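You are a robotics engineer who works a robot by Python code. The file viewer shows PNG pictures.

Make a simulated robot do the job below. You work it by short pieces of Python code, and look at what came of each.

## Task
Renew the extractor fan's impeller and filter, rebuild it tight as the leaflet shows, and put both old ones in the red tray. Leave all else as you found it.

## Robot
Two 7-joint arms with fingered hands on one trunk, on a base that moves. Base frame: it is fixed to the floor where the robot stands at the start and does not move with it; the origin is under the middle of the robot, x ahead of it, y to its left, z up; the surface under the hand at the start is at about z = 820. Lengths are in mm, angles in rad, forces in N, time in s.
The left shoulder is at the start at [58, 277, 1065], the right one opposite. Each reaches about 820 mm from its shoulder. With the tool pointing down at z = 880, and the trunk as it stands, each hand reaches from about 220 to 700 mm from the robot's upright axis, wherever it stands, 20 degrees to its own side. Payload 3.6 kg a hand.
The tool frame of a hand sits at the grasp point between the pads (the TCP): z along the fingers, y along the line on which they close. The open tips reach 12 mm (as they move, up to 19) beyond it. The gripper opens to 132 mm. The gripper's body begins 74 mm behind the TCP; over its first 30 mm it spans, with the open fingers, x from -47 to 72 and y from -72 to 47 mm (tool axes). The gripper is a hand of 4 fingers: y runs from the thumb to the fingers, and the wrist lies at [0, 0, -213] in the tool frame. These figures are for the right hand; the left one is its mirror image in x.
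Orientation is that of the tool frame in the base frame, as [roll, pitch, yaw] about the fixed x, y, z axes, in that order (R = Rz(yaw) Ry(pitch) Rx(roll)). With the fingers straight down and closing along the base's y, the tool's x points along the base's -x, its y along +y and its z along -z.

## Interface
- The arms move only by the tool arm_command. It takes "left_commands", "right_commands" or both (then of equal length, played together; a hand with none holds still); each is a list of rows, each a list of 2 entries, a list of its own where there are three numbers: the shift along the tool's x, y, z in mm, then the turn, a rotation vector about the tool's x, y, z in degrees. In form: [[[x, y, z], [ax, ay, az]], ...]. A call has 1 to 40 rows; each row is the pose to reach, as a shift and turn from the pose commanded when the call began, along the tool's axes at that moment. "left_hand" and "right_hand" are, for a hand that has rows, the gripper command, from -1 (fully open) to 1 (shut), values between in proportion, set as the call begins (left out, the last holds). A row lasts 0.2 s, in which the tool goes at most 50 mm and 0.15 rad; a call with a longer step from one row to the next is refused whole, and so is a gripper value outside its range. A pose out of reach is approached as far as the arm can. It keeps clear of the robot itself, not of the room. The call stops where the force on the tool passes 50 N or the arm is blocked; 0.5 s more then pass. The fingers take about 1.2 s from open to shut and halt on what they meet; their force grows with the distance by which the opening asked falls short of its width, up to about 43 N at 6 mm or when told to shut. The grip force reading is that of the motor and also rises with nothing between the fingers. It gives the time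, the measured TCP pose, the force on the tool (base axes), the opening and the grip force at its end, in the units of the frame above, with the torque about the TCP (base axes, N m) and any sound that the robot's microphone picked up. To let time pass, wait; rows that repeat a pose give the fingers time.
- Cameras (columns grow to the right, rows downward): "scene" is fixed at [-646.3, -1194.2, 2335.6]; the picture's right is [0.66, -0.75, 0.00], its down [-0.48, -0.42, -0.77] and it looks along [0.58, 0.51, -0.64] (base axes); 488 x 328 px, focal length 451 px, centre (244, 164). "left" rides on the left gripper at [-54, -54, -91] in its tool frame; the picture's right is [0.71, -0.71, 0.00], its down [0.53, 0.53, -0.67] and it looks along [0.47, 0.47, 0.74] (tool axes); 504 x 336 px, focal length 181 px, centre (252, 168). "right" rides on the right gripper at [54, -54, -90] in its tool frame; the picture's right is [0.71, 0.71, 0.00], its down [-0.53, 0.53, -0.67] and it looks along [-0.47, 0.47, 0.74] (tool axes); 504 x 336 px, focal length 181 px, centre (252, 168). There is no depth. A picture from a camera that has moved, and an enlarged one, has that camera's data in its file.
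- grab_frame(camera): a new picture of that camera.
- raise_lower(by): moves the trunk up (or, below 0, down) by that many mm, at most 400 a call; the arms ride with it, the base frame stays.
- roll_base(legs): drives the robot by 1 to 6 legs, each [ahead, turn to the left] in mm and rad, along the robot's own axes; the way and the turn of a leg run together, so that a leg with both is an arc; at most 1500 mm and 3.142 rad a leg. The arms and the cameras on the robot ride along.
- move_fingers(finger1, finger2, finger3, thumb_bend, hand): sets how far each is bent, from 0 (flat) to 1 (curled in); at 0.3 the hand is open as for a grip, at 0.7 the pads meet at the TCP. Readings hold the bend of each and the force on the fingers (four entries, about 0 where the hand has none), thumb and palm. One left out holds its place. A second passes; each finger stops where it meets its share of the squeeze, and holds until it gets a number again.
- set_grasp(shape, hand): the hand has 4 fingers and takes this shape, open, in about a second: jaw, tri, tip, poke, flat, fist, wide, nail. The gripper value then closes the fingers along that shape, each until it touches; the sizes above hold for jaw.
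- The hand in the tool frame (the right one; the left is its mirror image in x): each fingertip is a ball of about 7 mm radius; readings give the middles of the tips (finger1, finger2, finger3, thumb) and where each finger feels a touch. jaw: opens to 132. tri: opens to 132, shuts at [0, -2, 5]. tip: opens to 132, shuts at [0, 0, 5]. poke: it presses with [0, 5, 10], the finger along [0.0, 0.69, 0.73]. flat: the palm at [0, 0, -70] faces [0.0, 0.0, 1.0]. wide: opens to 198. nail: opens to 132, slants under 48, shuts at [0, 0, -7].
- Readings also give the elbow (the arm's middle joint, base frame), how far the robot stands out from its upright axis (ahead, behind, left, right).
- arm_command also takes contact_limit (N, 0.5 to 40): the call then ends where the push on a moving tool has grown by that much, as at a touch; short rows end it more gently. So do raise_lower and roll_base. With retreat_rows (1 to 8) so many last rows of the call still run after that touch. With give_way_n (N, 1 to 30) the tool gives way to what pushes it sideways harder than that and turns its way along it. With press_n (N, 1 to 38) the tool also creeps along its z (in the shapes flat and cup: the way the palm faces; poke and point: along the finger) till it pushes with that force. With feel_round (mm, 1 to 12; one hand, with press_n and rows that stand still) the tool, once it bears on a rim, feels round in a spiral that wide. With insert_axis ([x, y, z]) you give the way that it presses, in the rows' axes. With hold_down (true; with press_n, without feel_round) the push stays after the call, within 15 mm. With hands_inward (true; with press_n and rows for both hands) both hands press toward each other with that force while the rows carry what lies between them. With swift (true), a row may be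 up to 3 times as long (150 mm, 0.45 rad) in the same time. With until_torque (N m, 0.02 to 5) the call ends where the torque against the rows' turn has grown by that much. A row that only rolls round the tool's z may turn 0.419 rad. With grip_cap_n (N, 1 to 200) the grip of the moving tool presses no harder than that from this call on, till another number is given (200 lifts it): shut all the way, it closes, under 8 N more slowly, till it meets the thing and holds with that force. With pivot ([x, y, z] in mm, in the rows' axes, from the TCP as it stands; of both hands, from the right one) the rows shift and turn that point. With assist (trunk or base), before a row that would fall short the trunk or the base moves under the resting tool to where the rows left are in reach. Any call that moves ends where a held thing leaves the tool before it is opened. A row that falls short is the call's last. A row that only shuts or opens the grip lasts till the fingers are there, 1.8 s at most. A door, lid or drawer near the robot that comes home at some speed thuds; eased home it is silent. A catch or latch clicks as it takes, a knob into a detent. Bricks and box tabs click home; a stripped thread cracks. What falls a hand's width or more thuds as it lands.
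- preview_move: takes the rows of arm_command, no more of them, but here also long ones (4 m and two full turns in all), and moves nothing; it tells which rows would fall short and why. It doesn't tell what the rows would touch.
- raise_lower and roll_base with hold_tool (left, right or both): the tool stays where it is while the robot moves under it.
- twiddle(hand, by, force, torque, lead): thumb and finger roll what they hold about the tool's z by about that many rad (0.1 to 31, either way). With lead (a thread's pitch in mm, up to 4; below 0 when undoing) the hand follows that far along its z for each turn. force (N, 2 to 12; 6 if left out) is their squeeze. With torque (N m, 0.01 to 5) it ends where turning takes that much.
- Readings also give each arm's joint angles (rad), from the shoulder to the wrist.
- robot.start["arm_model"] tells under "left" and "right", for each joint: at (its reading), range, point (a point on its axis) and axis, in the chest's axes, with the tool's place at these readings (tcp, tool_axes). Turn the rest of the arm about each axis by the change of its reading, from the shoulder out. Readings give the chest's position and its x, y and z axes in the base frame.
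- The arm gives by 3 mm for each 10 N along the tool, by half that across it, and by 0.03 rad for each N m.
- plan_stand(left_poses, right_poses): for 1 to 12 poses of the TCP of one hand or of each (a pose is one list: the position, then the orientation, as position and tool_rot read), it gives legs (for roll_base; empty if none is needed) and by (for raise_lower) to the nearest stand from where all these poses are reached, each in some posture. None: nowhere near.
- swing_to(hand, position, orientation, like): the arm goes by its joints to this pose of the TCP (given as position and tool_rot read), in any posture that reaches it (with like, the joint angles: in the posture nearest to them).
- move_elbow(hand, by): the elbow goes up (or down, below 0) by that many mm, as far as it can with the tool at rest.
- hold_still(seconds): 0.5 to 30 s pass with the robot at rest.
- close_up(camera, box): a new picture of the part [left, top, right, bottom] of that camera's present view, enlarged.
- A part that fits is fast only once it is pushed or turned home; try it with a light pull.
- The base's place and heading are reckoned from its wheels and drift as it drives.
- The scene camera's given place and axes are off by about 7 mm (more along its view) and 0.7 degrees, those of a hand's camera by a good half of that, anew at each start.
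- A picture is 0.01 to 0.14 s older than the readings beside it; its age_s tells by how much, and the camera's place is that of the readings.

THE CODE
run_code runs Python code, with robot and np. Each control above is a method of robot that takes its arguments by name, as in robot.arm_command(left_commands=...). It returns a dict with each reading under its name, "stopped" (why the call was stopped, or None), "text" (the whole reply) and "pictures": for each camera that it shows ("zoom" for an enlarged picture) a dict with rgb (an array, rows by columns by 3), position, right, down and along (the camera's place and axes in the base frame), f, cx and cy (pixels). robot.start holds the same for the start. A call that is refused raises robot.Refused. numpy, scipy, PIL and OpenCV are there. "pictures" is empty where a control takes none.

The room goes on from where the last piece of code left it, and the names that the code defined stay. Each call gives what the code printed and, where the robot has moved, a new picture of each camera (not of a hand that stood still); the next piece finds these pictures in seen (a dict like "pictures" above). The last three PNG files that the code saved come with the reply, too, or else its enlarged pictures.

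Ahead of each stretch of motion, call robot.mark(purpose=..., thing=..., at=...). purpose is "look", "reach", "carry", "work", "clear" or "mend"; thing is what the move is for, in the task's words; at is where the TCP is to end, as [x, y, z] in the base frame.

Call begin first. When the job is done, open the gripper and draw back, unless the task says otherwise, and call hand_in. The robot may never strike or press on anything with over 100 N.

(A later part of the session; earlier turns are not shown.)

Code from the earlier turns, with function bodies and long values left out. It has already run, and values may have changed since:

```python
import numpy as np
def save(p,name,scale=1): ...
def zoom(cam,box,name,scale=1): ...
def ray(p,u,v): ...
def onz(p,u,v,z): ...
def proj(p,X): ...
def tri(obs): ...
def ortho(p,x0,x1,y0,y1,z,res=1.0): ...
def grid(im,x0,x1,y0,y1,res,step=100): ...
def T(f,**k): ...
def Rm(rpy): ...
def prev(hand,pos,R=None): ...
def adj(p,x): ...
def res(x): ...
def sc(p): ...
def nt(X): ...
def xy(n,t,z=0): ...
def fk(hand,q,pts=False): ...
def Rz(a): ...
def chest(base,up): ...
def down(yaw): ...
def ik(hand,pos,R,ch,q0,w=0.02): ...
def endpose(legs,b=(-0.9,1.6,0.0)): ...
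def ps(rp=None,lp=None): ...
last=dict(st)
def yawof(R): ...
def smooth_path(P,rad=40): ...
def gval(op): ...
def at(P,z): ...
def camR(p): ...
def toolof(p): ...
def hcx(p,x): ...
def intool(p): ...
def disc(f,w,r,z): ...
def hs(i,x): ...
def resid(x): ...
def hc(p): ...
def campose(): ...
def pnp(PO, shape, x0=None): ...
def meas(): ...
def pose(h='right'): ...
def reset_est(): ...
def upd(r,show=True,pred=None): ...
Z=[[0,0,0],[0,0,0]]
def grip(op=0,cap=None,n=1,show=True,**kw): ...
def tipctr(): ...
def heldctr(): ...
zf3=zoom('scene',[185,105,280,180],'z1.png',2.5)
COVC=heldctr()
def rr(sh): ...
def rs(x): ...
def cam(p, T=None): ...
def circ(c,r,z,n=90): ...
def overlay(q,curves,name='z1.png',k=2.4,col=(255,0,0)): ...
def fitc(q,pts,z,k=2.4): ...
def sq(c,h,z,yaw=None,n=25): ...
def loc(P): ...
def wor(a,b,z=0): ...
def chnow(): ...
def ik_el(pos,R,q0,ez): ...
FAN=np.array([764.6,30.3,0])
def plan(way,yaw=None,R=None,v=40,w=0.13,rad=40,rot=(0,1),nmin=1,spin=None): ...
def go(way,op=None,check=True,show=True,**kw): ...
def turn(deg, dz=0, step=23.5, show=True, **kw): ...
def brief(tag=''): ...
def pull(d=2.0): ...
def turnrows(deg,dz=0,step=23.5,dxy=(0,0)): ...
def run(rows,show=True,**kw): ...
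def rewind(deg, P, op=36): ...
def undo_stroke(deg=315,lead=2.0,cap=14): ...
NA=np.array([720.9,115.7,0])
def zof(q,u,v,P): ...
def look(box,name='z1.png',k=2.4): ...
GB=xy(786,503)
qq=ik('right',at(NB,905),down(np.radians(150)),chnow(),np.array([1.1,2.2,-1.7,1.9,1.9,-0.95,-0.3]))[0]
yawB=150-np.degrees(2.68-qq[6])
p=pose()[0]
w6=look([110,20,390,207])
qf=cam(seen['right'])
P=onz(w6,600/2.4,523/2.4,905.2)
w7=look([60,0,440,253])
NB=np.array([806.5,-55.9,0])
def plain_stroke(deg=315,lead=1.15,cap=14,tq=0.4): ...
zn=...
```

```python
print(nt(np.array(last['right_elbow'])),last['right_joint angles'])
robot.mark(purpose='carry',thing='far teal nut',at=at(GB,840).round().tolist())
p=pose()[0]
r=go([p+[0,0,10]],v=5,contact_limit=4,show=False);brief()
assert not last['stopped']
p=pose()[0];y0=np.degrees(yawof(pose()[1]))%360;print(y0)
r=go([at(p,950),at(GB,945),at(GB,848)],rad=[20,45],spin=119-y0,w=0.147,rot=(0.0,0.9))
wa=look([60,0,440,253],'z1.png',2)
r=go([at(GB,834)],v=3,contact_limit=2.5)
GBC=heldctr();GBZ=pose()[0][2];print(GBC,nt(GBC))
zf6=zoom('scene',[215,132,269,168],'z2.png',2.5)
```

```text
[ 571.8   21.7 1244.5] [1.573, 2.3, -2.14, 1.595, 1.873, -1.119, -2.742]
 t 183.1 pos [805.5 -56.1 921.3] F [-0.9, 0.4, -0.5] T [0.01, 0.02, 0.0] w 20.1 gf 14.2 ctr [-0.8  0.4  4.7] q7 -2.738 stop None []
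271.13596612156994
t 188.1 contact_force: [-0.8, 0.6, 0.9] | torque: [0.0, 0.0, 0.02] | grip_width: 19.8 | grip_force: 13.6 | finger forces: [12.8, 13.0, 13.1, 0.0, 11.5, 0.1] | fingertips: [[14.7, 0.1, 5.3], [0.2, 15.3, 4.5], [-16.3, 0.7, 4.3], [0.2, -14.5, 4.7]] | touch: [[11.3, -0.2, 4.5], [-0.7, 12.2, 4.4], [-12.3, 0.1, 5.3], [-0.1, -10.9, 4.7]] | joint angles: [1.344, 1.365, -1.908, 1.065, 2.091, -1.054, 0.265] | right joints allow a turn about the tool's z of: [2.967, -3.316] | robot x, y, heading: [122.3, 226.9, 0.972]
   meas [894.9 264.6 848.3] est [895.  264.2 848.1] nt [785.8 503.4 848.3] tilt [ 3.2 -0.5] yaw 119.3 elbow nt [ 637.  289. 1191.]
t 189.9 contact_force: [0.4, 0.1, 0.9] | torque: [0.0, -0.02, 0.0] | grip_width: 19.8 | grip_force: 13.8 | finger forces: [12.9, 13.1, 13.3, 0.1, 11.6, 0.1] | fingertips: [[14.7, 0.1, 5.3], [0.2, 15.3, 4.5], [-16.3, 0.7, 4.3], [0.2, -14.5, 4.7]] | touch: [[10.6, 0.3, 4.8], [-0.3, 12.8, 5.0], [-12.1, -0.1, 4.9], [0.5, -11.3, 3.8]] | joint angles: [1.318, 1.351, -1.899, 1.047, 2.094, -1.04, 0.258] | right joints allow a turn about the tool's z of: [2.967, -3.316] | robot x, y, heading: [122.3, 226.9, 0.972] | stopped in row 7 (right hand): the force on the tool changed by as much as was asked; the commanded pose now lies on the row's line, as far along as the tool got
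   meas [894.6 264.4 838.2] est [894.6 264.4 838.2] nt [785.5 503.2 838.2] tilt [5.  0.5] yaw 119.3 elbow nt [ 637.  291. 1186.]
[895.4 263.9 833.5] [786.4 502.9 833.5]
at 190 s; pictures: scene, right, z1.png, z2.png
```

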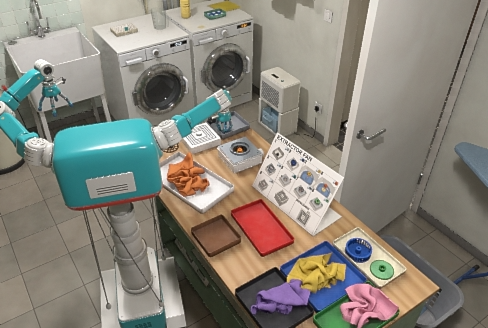

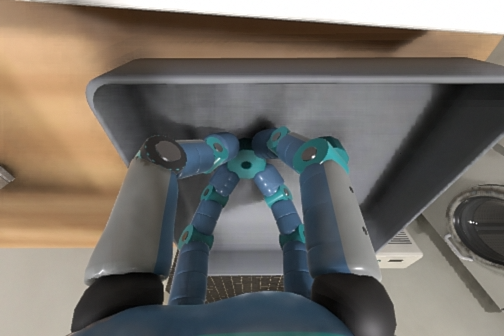

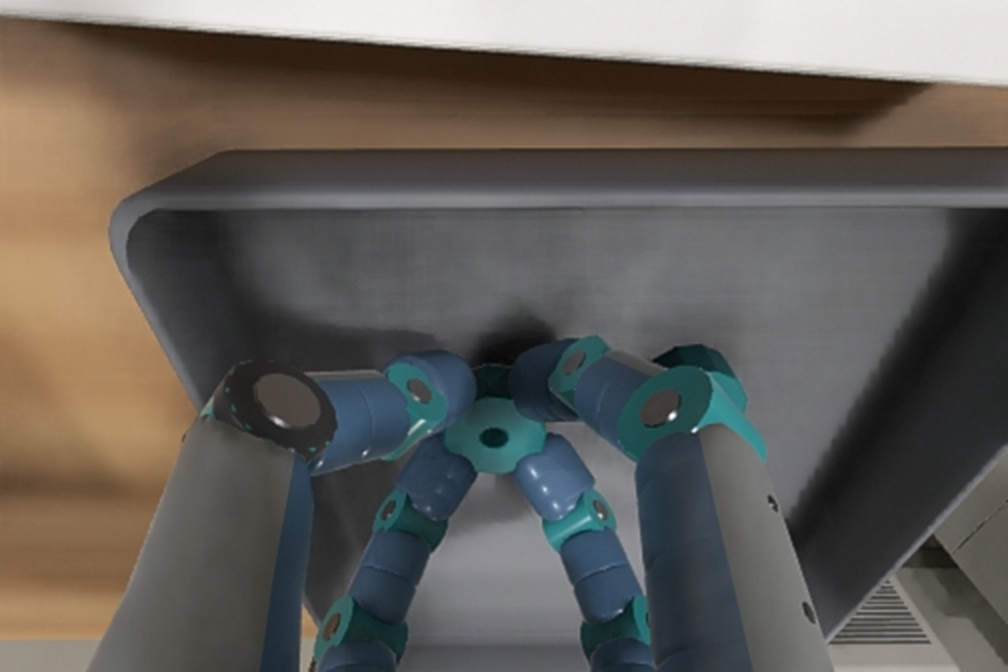

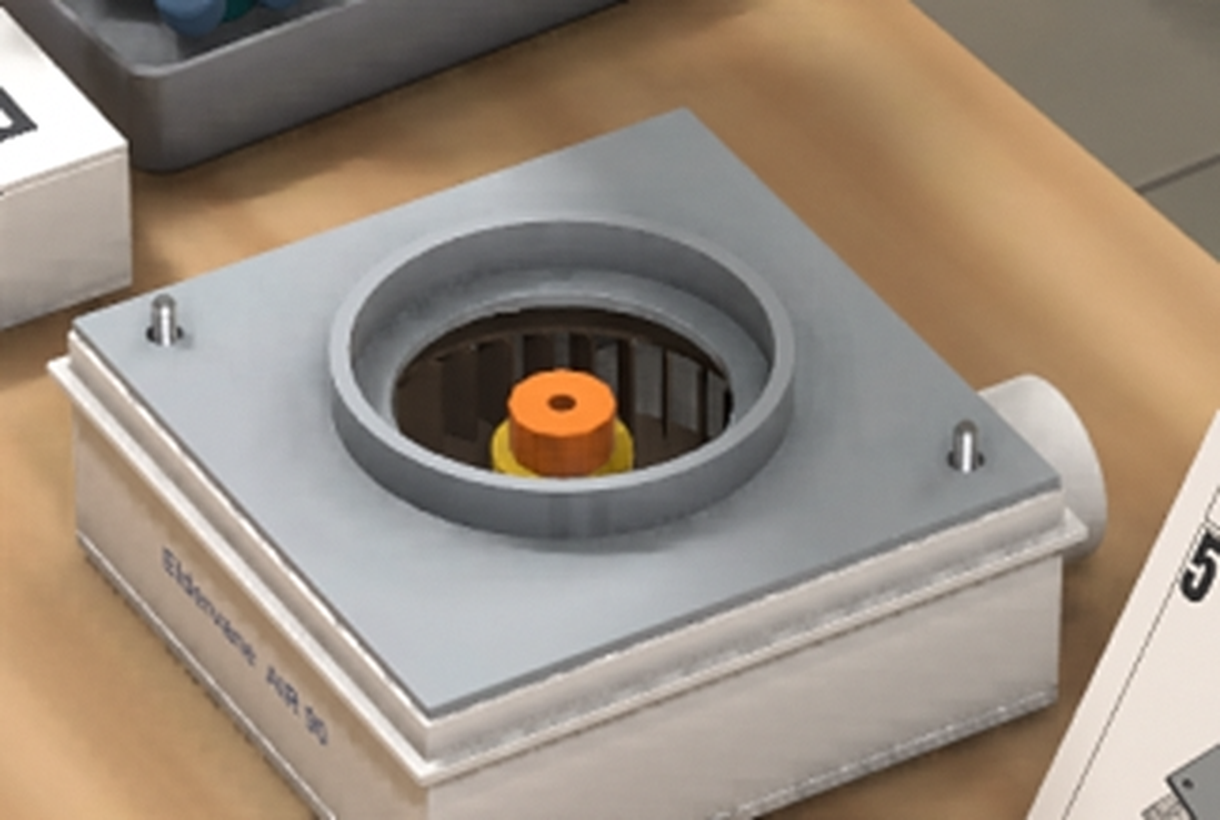

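```python
robot.mark(purpose='clear',thing='far teal nut',at=at(pose()[0],880).round().tolist())
r=grip(38,show=False)
robot.mark(purpose='reach',thing='plate',at=at(FAN,905).round().tolist())
p=pose()[0]
r=go([at(p,905)],show=False)
r=go([at(p,950)+(at(FAN,0)-at(p,0))*0.15,at(FAN,950),at(FAN,935)],rad=[35,14],yaw=140,op=132)
wp=look([0,0,504,336],'z1.png',2.4)
overlay(wp,[circ(FAN,54.5,905),sq(FAN,83,891.5),circ(NB,3,903,12),circ(NA,3,903,12)])
```

```text
t 195.0 contact_force: [-0.6, -0.7, -0.1] | torque: [-0.02, 0.02, 0.02] | grip_width: 131.9 | grip_force: 0.0 | finger forces: [0.1, 0.0, 0.0, 0.0, 0.1, 0.0] | fingertips: [[72.9, 0.8, 5.3], [0.3, 72.7, 5.2], [-73.6, -0.2, 4.7], [0.3, -73.7, 4.5]] | joint angles: [1.536, 2.306, -1.965, 1.904, 1.768, -1.183, -0.105] | right joints allow a turn about the tool's z of: [3.142, -2.793] | robot x, y, heading: [122.3, 226.9, 0.972]
   meas [766.2  30.9 934.5] est [765.   30.5 934.9] nt [727.3 243.1 934.5] tilt [-4.6 -0.8] yaw 140.3 elbow nt [ 568.   23. 1253.]
at 195 s; pictures: scene, right, z1.png
```

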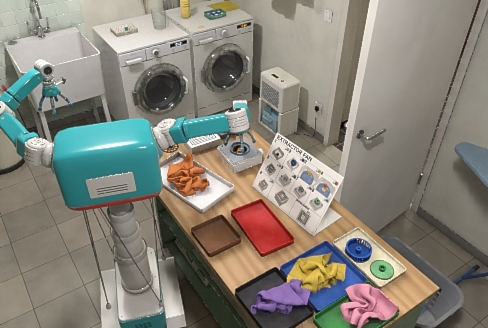

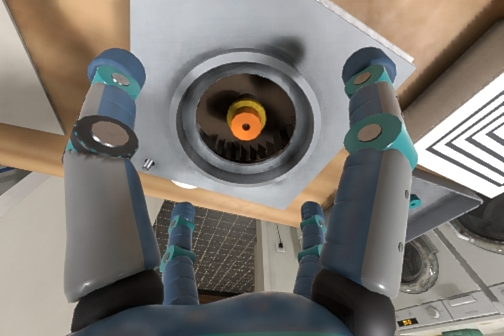

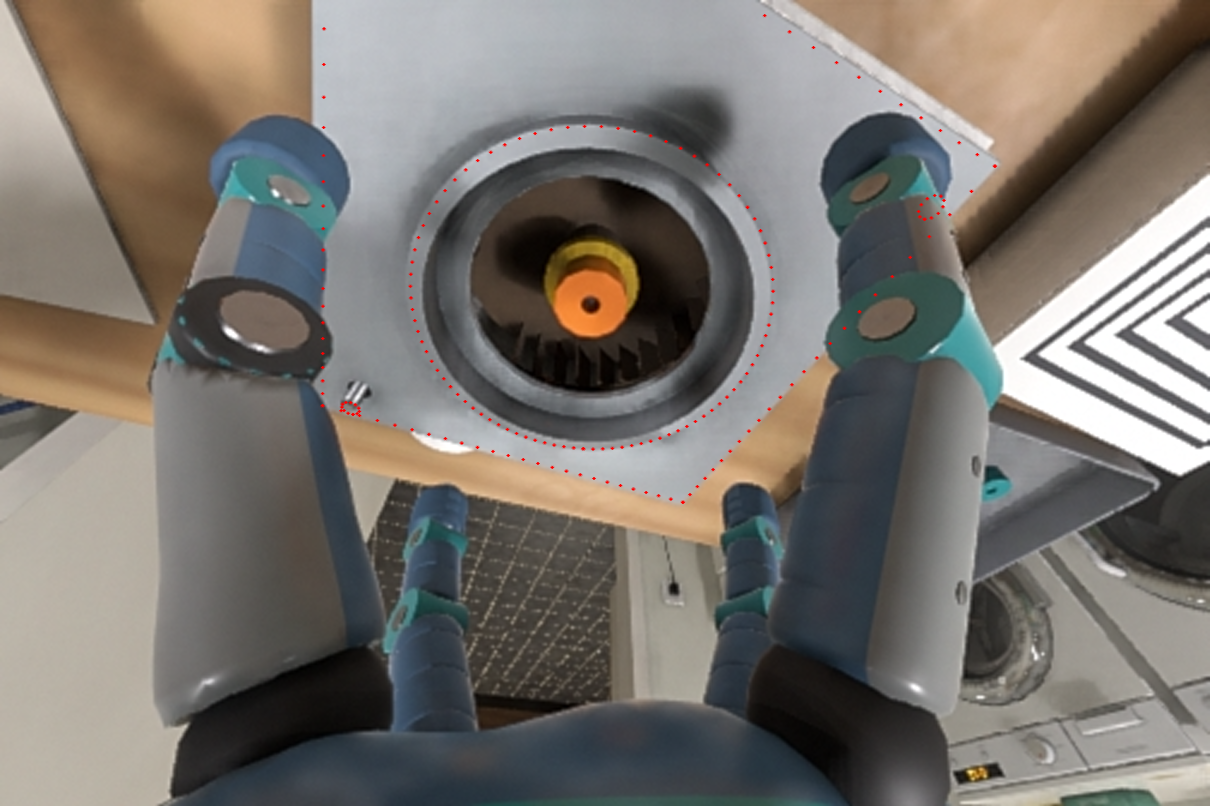

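```python
r=go([at(FAN,905.3)],v=8,contact_limit=3,show=False);brief()
r=grip(0,cap=15,n=3)
print(tipctr(),heldctr());PLT=pose();PLC=tipctr()
wp2=look([0,0,504,336],'z1.png',2.4)
robot.mark(purpose='work',thing='plate',at=(pose()[0]+[0,0,20]).round().tolist())
r=go([pose()[0]+[0,0,20]],v=4,contact_limit=8)
zf5=zoom('scene',[215,132,269,168],'z2.png',2.5)
wp3=look([0,0,504,336],'z3.png',2.4)
```

```text
t 196.9 pos [765.5  29.5 904.1] F [0.0, 0.0, 0.0] T [0.01, 0.01, 0.01] w 131.9 gf 0.0 ctr [-0.3 -0.5  4.9] q7 -0.099 stop None []
t 199.0 contact_force: [-0.1, 0.6, 0.0] | mean force: [-0.29, 0.05, 0.08] | torque: [-0.02, -0.01, 0.02] | grip_width: 101.9 | grip_force: 14.9 | finger forces: [13.6, 12.5, 12.9, 0.0, 14.3, 0.0] | fingertips: [[58.1, 0.2, 4.6], [-0.7, 56.5, 6.6], [-57.2, -0.6, 5.8], [1.1, -58.2, 4.7]] | touch: [[54.0, 0.3, 4.6], [-0.8, 51.3, 5.8], [-53.8, -1.4, 6.0], [1.6, -55.9, 5.1]] | joint angles: [1.511, 2.258, -2.049, 1.892, 1.759, -1.07, -0.101] | right joints allow a turn about the tool's z of: [3.142, -2.793] | robot x, y, heading: [122.3, 226.9, 0.972]
   meas [765.4  29.7 904. ] est [765.   30.  904.7] nt [726.8 241.8 904. ] tilt [-5.9 -2.4] yaw 140.4 elbow nt [ 579.   37. 1255.]
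(array([ 0.4, -0.9,  5.4]), array([101.3, 100.7])) [764.1  29.6 899.3]
t 201.3 contact_force: [0.0, -1.1, -1.9] | torque: [-0.02, -0.01, 0.0] | grip_width: 101.6 | grip_force: 14.1 | finger forces: [13.4, 12.7, 12.9, 0.0, 14.1, 0.1] | fingertips: [[58.1, 0.2, 4.6], [-0.7, 56.5, 6.6], [-57.2, -0.6, 5.8], [1.1, -58.2, 4.7]] | touch: [[53.6, 0.2, 4.4], [-0.4, 51.9, 6.2], [-54.0, -0.5, 6.2], [1.0, -55.7, 4.3]] | joint angles: [1.511, 2.29, -1.979, 1.901, 1.772, -1.143, -0.108] | right joints allow a turn about the tool's z of: [3.142, -2.793] | robot x, y, heading: [122.3, 226.9, 0.972]
   meas [765.4  30.4 924.5] est [765.1  30.1 924.7] nt [726.6 242.4 924.5] tilt [-4.6 -0.8] yaw 140.3 elbow nt [ 570.   30. 1258.]
at 201 s; pictures: scene, right, z1.png, z2.png, z3.png
```

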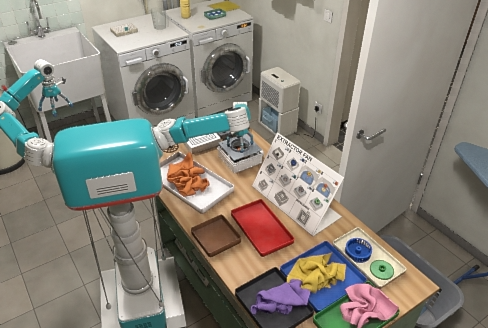

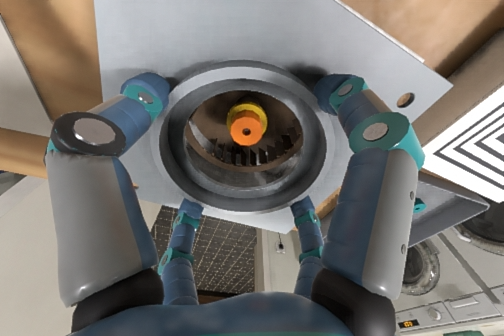

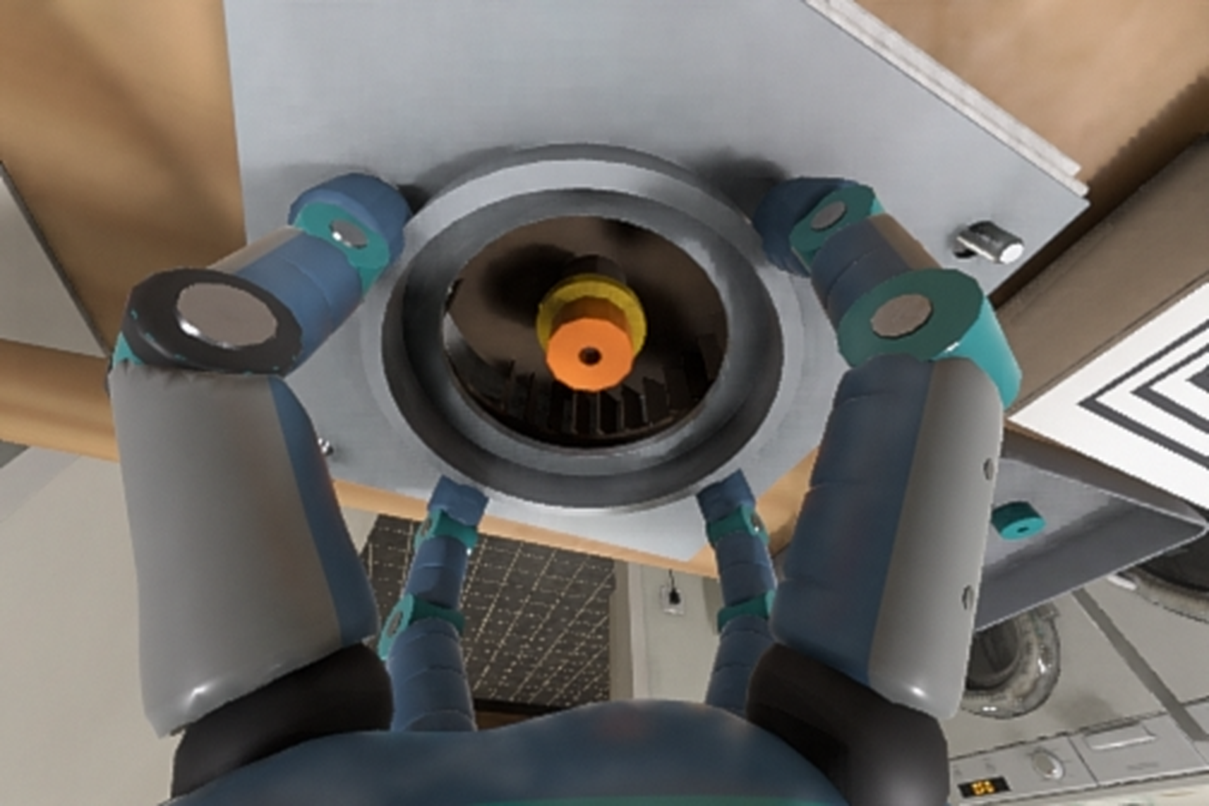

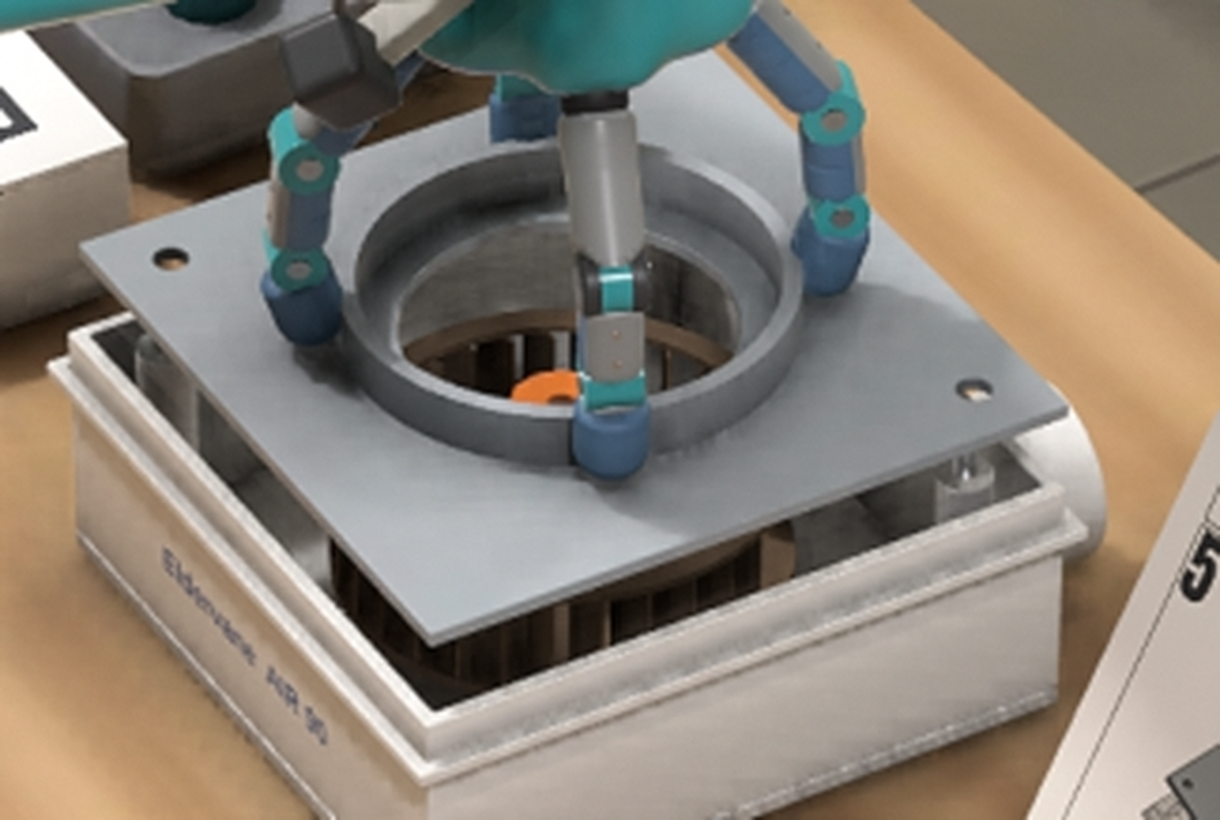

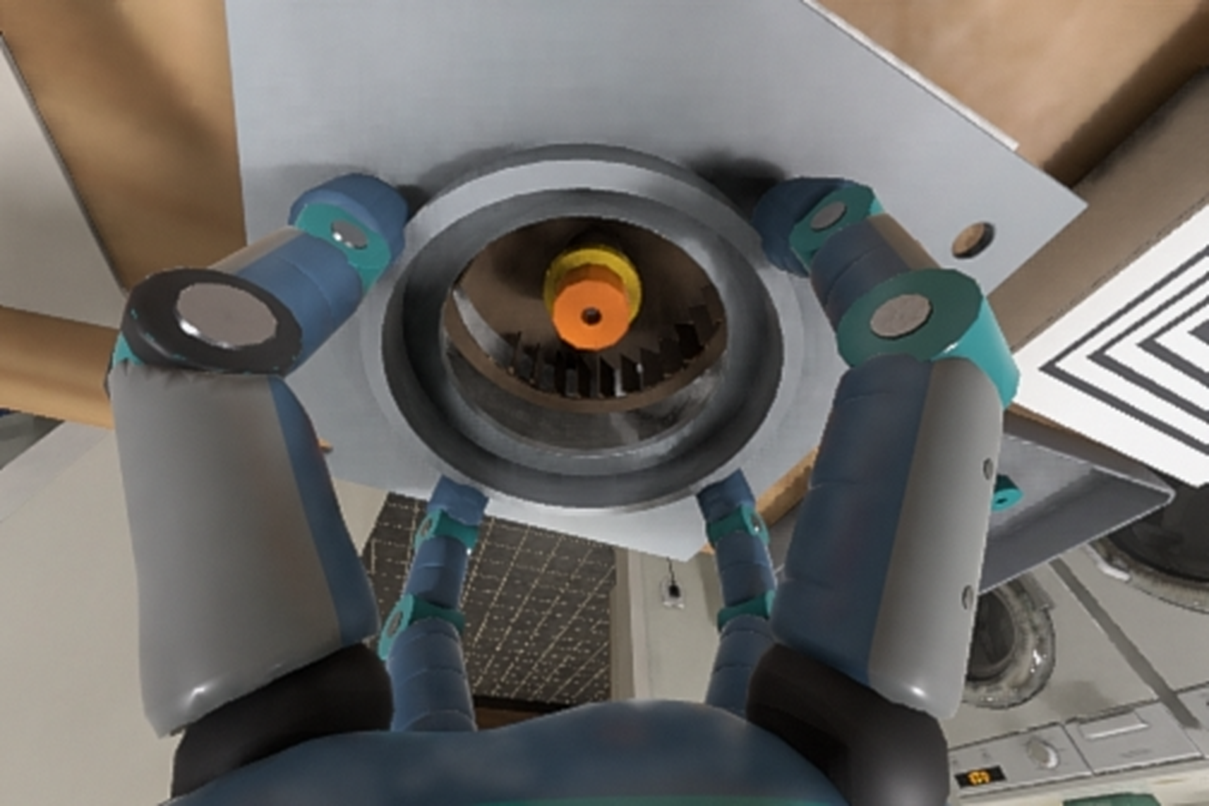

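```python
robot.mark(purpose='carry',thing='plate',at=at(COVC,881).round().tolist())
p=pose()[0]
r=go([at(p,955),at(COVC,950),at(COVC,890)],rad=[20,35],show=False);brief()
r=go([at(COVC,872)],v=3,contact_limit=3.5)
PLS=pose();print(heldctr())
zf6=zoom('scene',[215,132,269,168],'z1.png',2.5)
wp4=look([0,0,504,336],'z2.png',2)
```

```text
t 204.0 pos [744.1 310.6 890.2] F [-0.3, -0.6, -1.1] T [0.0, -0.01, 0.01] w 101.5 gf 15.0 ctr [ 0.2 -0.9  5.5] q7 0.56 stop None []
t 205.8 contact_force: [0.0, 0.3, 0.1] | torque: [-0.01, 0.08, 0.01] | grip_width: 101.4 | grip_force: 15.3 | finger forces: [13.5, 12.8, 13.2, 0.0, 13.8, 0.1] | fingertips: [[57.7, -0.9, 4.9], [-0.7, 56.5, 6.6], [-57.2, -0.6, 5.8], [1.1, -58.2, 4.7]] | touch: [[53.2, 0.4, 5.2], [-1.1, 51.9, 5.4], [-54.2, -1.0, 6.8], [1.1, -54.8, 4.1]] | joint angles: [1.501, 1.532, -1.854, 1.789, 1.742, -1.061, 0.565] | right joints allow a turn about the tool's z of: [2.443, -3.491] | robot x, y, heading: [122.3, 226.9, 0.972] | stopped in row 6 (right hand): the force on the tool changed by as much as was asked; the commanded pose now lies on the row's line, as far along as the tool got
   meas [743.6 311.9 882. ] est [743.6 311.9 882. ] nt [627.3 506.7 882. ] tilt [-0.4 -0.5] yaw 140.2 elbow nt [ 641.  249. 1233.]
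[742.9 311.4 876.5]
at 206 s; pictures: scene, right, z1.png, z2.png
```

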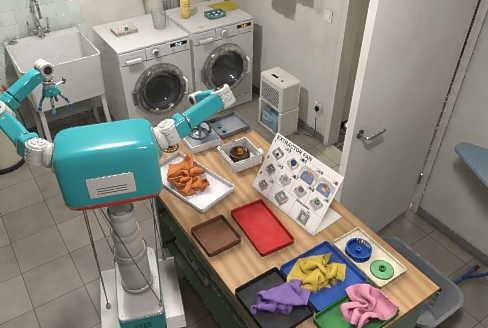

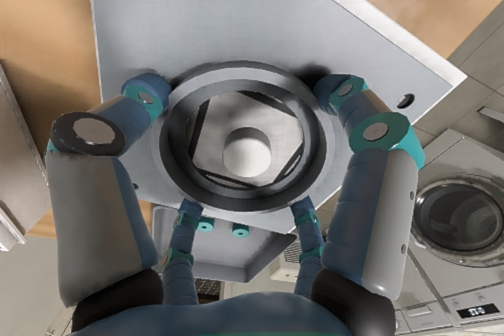

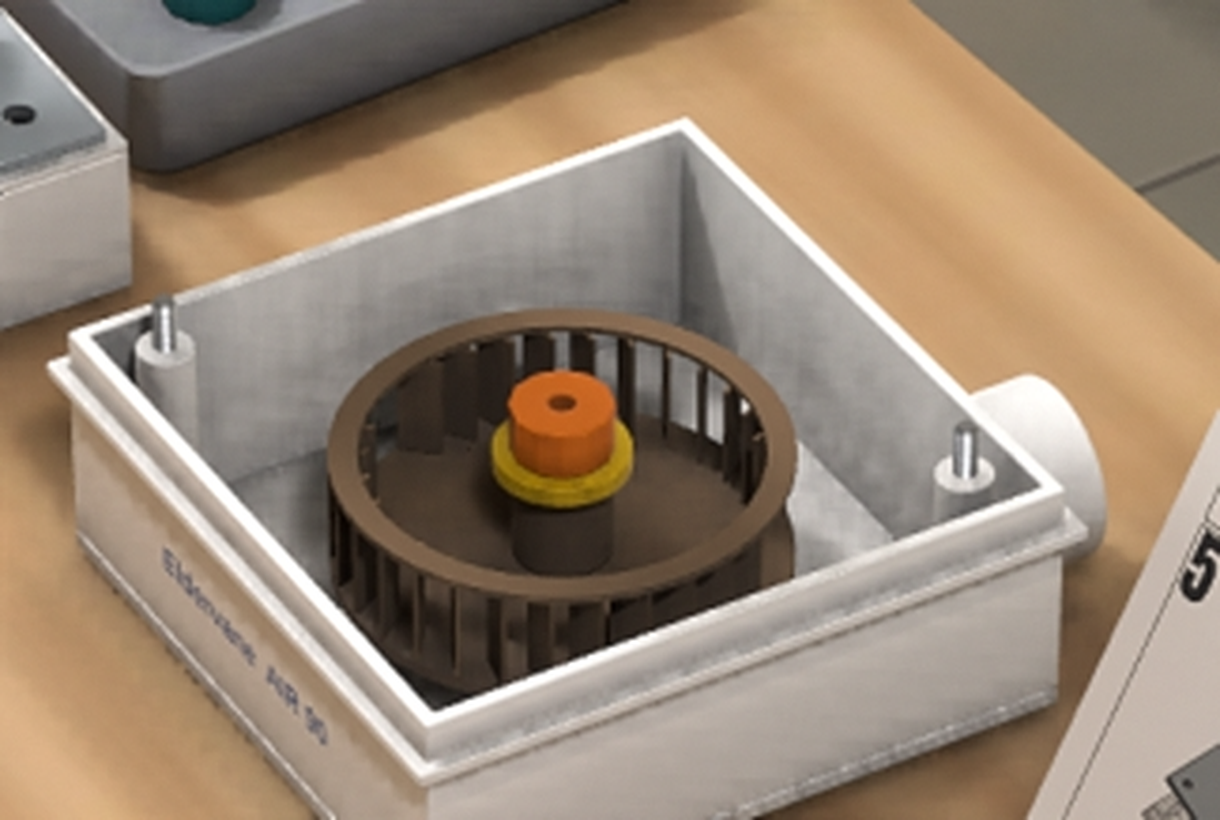

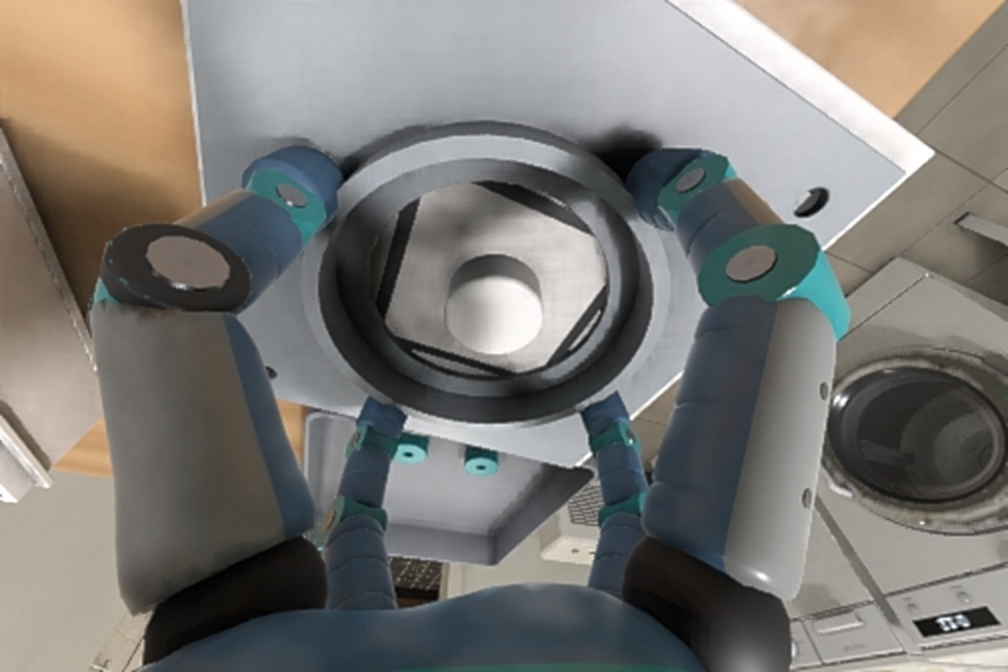

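```python
q=sc(zf6);k=2.5
def zs(u,v,P=FAN): return round(zof(q,u/k,v/k,P)[0],1)
print('nut top',zs(562,402),'nut base',zs(562,452),'washer top',zs(563,457),'rim',zs(562,448),'hub base',zs(562,540))
print('stud tops',zs(163,302,NA),zs(966,425,NB),'posts',zs(164,346,NA),zs(965,473,NB))
print('housing rim',[loc(onz(q,u/k,v/k,888)) for u,v in [(68,332),(686,117),(1066,489),(428,727)]])
print('washer dia',np.linalg.norm(onz(q,491/k,457/k,872)-onz(q,635/k,457/k,872)),'nut',np.linalg.norm(onz(q,509/k,402/k,888)-onz(q,616/k,402/k,888)),'imp',np.linalg.norm(onz(q,327/k,452/k,874)-onz(q,797/k,452/k,874)),np.linalg.norm(onz(q,356/k,452/k,874)-onz(q,768/k,452/k,874)))
robot.mark(purpose='clear',thing='plate',at=at(pose()[0],920).round().tolist())
r=grip(128,show=False)
robot.mark(purpose='reach',thing='orange nut',at=at(FAN,888).round().tolist())
p=pose()[0]
r=go([at(p,950),at(FAN,950),at(FAN,915)],rad=[35,25],spin=-160,w=0.147,rot=(0.08,1),op=42)
wo=look([60,0,440,253],'z1.png',2.4)
overlay(wo,[circ(FAN,54.5,874),sq(FAN,85,888),circ(FAN,12,888,30),circ(FAN,16,872,30),circ(NB,3,902,12),circ(NA,3,902,12)])
```

```text
nut top 889.8 nut base 875.1 washer top 873.7 rim 876.3 hub base 849.0
stud tops 901.8 902.0 posts 889.0 888.0
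housing rim [array([-84.6,  84.6]), array([83.1, 82.8]), array([ 83., -85.]), array([-85.2, -83.6])]
washer dia 33.471080757576416 nut 24.76539864406621 imp 109.16319507655957 95.69199216930808
t 212.2 contact_force: [0.2, 0.1, -0.1] | torque: [-0.02, 0.03, -0.01] | grip_width: 42.3 | grip_force: 0.0 | finger forces: [0.0, 0.0, 0.0, 0.0, 0.0, 0.0] | fingertips: [[27.3, -0.3, 4.7], [-0.1, 28.1, 4.9], [-28.3, 0.3, 5.7], [0.3, -26.9, 4.5]] | joint angles: [1.485, 2.285, -1.995, 1.911, 1.768, -1.098, 2.695] | right joints allow a turn about the tool's z of: [0.349, -5.585] | robot x, y, heading: [122.3, 226.9, 0.972]
   meas [762.3  28.6 914.8] est [763.8  29.7 914.9] nt [724.2 239.8 914.8] tilt [-3.   0.5] yaw -20.1 elbow nt [ 574.   30. 1256.]
at 212 s; pictures: scene, right, z1.png
```

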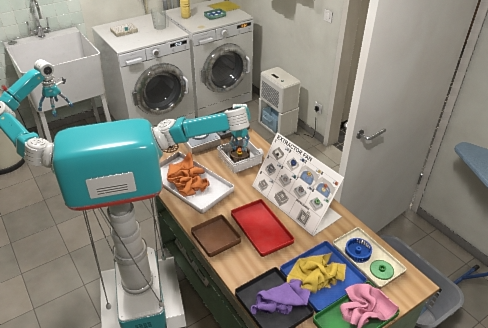

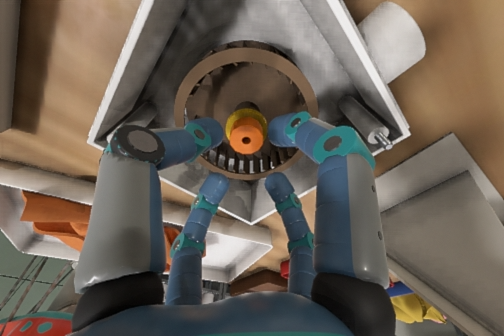

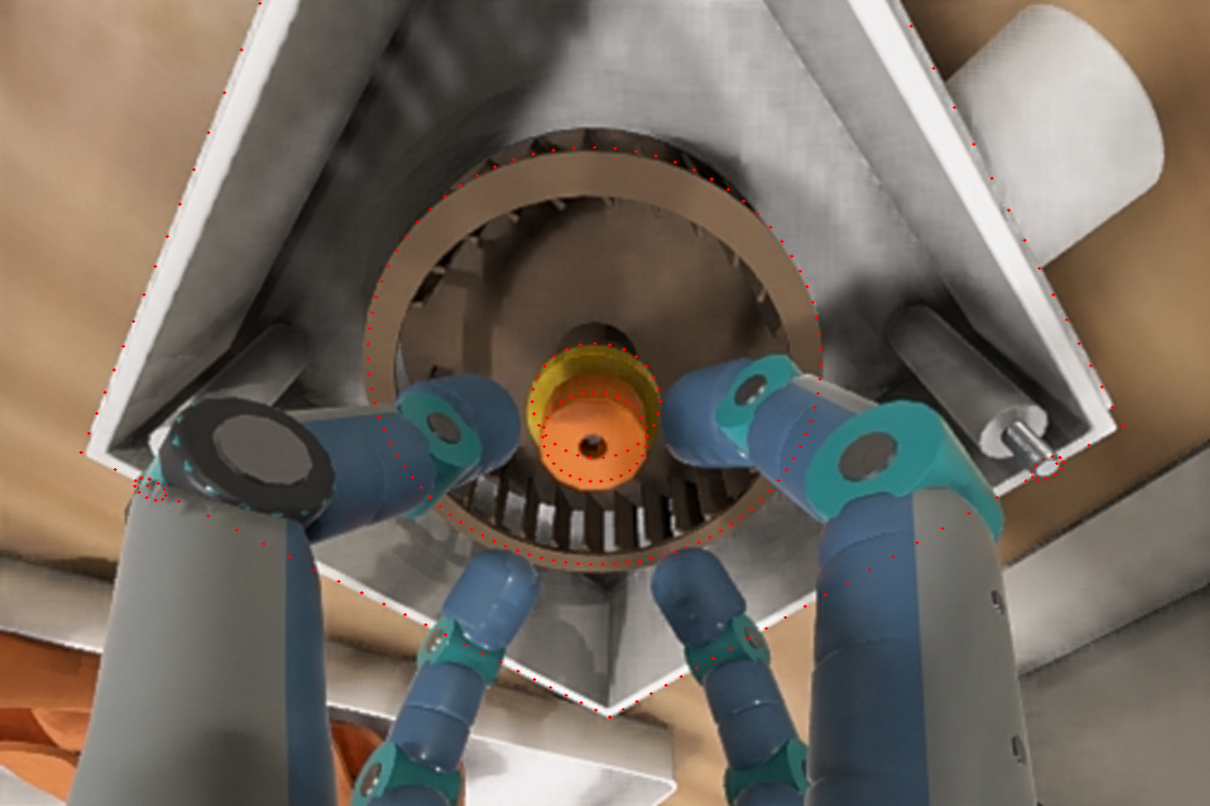

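```python
r=go([at(FAN,888)],v=8,contact_limit=3,show=False);brief()
r=grip(0,cap=15,n=2,show=False);brief();print(heldctr())
za=zoom('scene',[222,137,262,164],'z1.png',2)
robot.mark(purpose='work',thing='orange nut',at=pose()[0].round().tolist())
r=turn(25,0.1,step=5,until_torque=0.4,show=False);brief()
zb_=zoom('scene',[222,137,262,164],'z2.png',2)
wo2=look([60,0,440,253],'z3.png',2.4)
```

```text
t 213.9 pos [763.8  29.6 888.8] F [-0.3, 0.3, 0.1] T [0.0, 0.02, 0.01] w 42.3 gf 0.1 ctr [-0.5  0.6  5. ] q7 2.704 stop None []
 t 215.8 pos [763.5  29.7 888.5] F [0.9, 0.4, -0.4] T [-0.01, -0.01, -0.02] w 20.5 gf 10.6 ctr [0.8 0.7 5.1] q7 2.707 stop None []
[764.7  29.1 883.2]
 t 217.7 pos [763.5  29.3 888.3] F [0.9, -1.4, -0.2] T [0.01, -0.02, 0.0] w 20.8 gf 10.7 ctr [0.6 0.5 4.8] q7 2.269 stop None []
at 218 s; pictures: scene, right, z1.png, z2.png, z3.png
```

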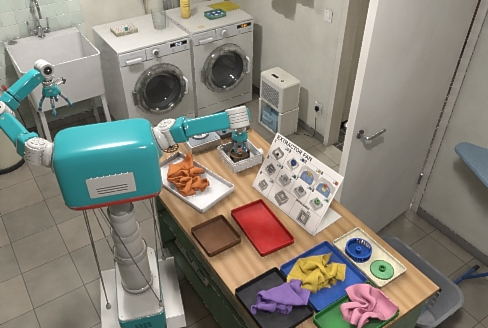

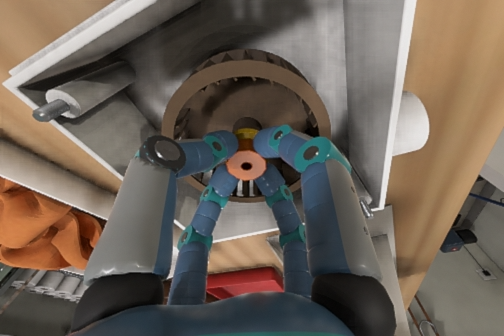

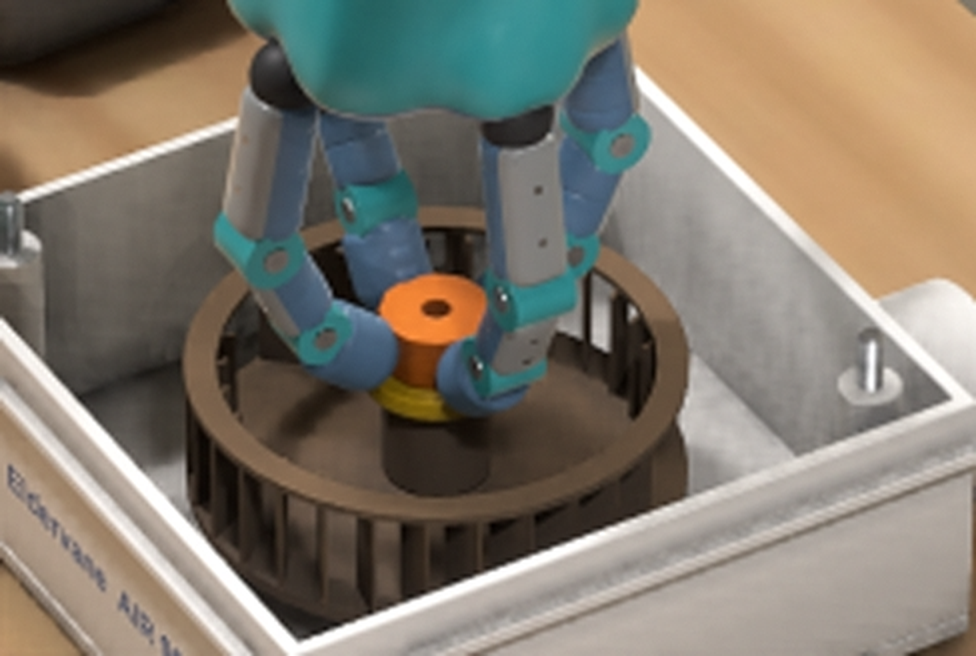

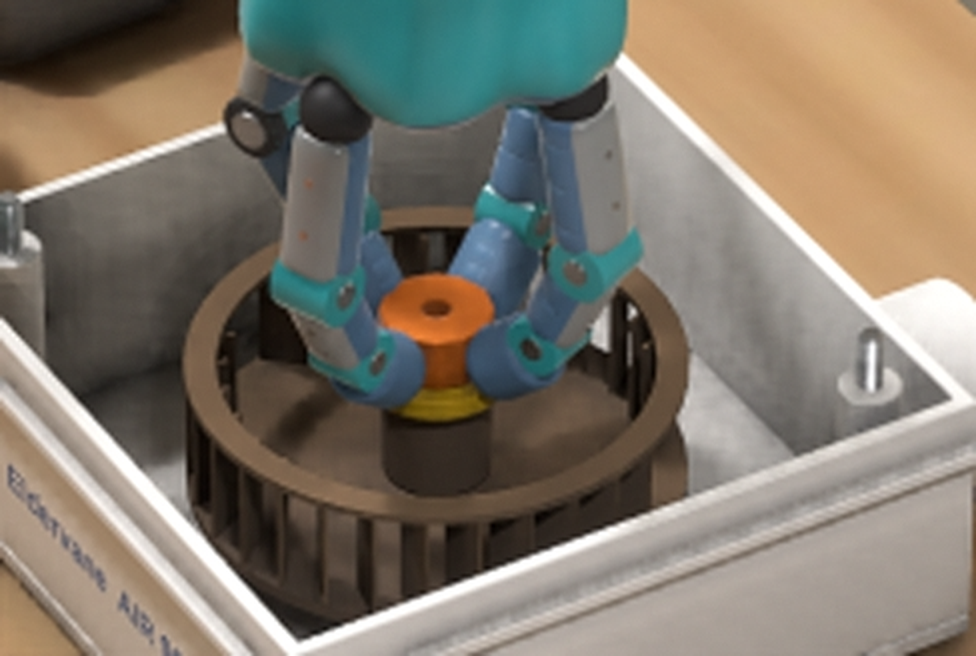

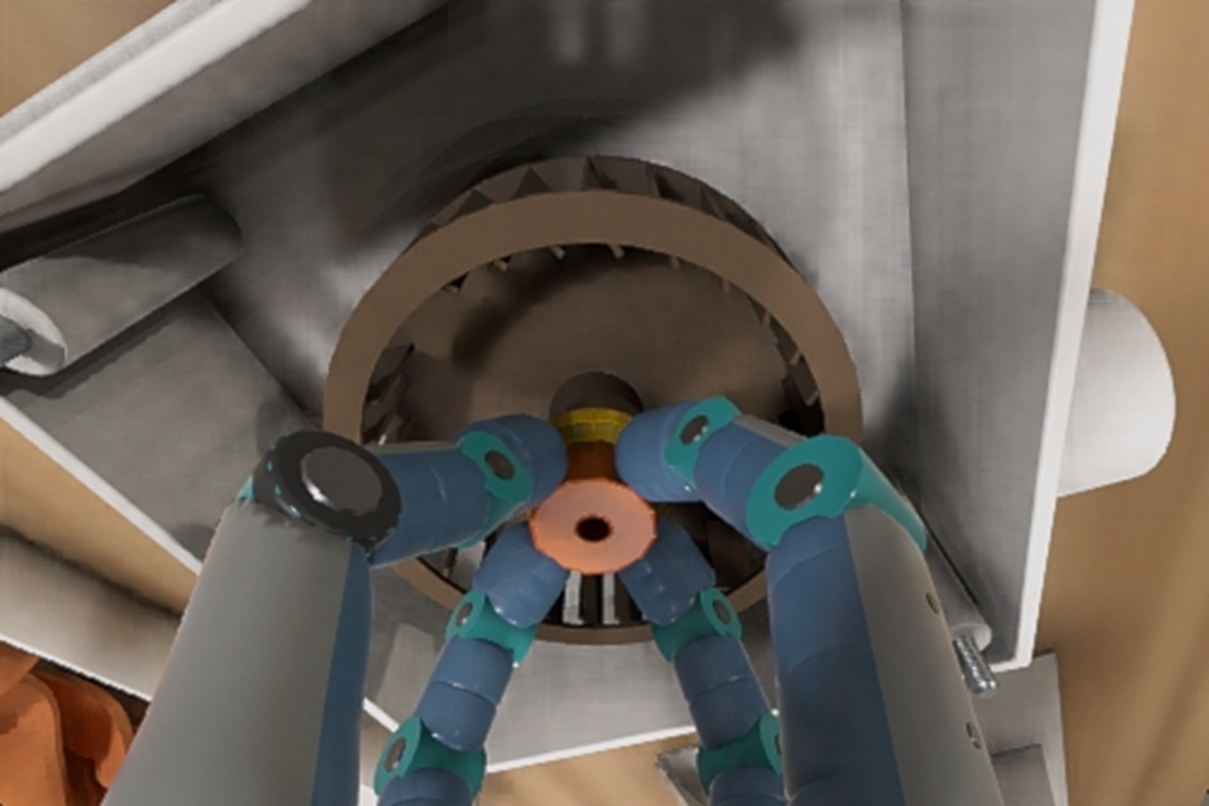

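```python
SH=np.array([764.4,29.6,0])
r=turn(290,0.95,until_torque=0.4,show=False);brief()
zn=889.0
for i in range(4):
    if last['stopped']: break
    rewind(-315,at(SH,zn));zn+=1.0
    if i<1: plain_stroke()
    else:
        fz=undo_stroke(lead=1.15)
        if fz>-1.5: break
w8=look([190,110,300,200],'z1.png',2)
zb_=zoom('scene',[222,137,262,164],'z2.png',2)
```

```text
t 221.8 pos [763.7  29.2 889.3] F [1.2, 0.3, 0.2] T [-0.01, -0.01, -0.01] w 20.8 gf 10.5 ctr [0.6 0.5 4.8] q7 -2.775 stop None []
stroke t 231.4 pos [763.3  29.4 888.8] F [0.0, 0.1, -0.1] T [0.02, 0.01, -0.02] w 21.5 gf 9.8 ctr [-0.2  0.2  5. ] q7 -2.777 stop None []
stroke t 241.6 pos [765.4  29.9 890.4] F [0.6, 1.4, -5.2] T [0.03, -0.05, -0.02] w 17.6 gf 13.8 ctr [0.4 0.9 5.4] q7 -2.782 stop None []
stroke t 251.6 pos [765.5  29.6 890.3] F [-2.1, -0.3, -5.6] T [-0.02, 0.0, 0.0] w 19.9 gf 13.8 ctr [-0.3  0.4  5. ] q7 -2.782 stop None []
stroke t 262.2 pos [763.4  30.1 894.5] F [-0.7, 0.8, -0.2] T [-0.02, -0.01, -0.01] w 18.3 gf 14.7 ctr [0.  0.3 4.9] q7 -2.786 stop None []
at 262 s; pictures: scene, right, z1.png, z2.png
```

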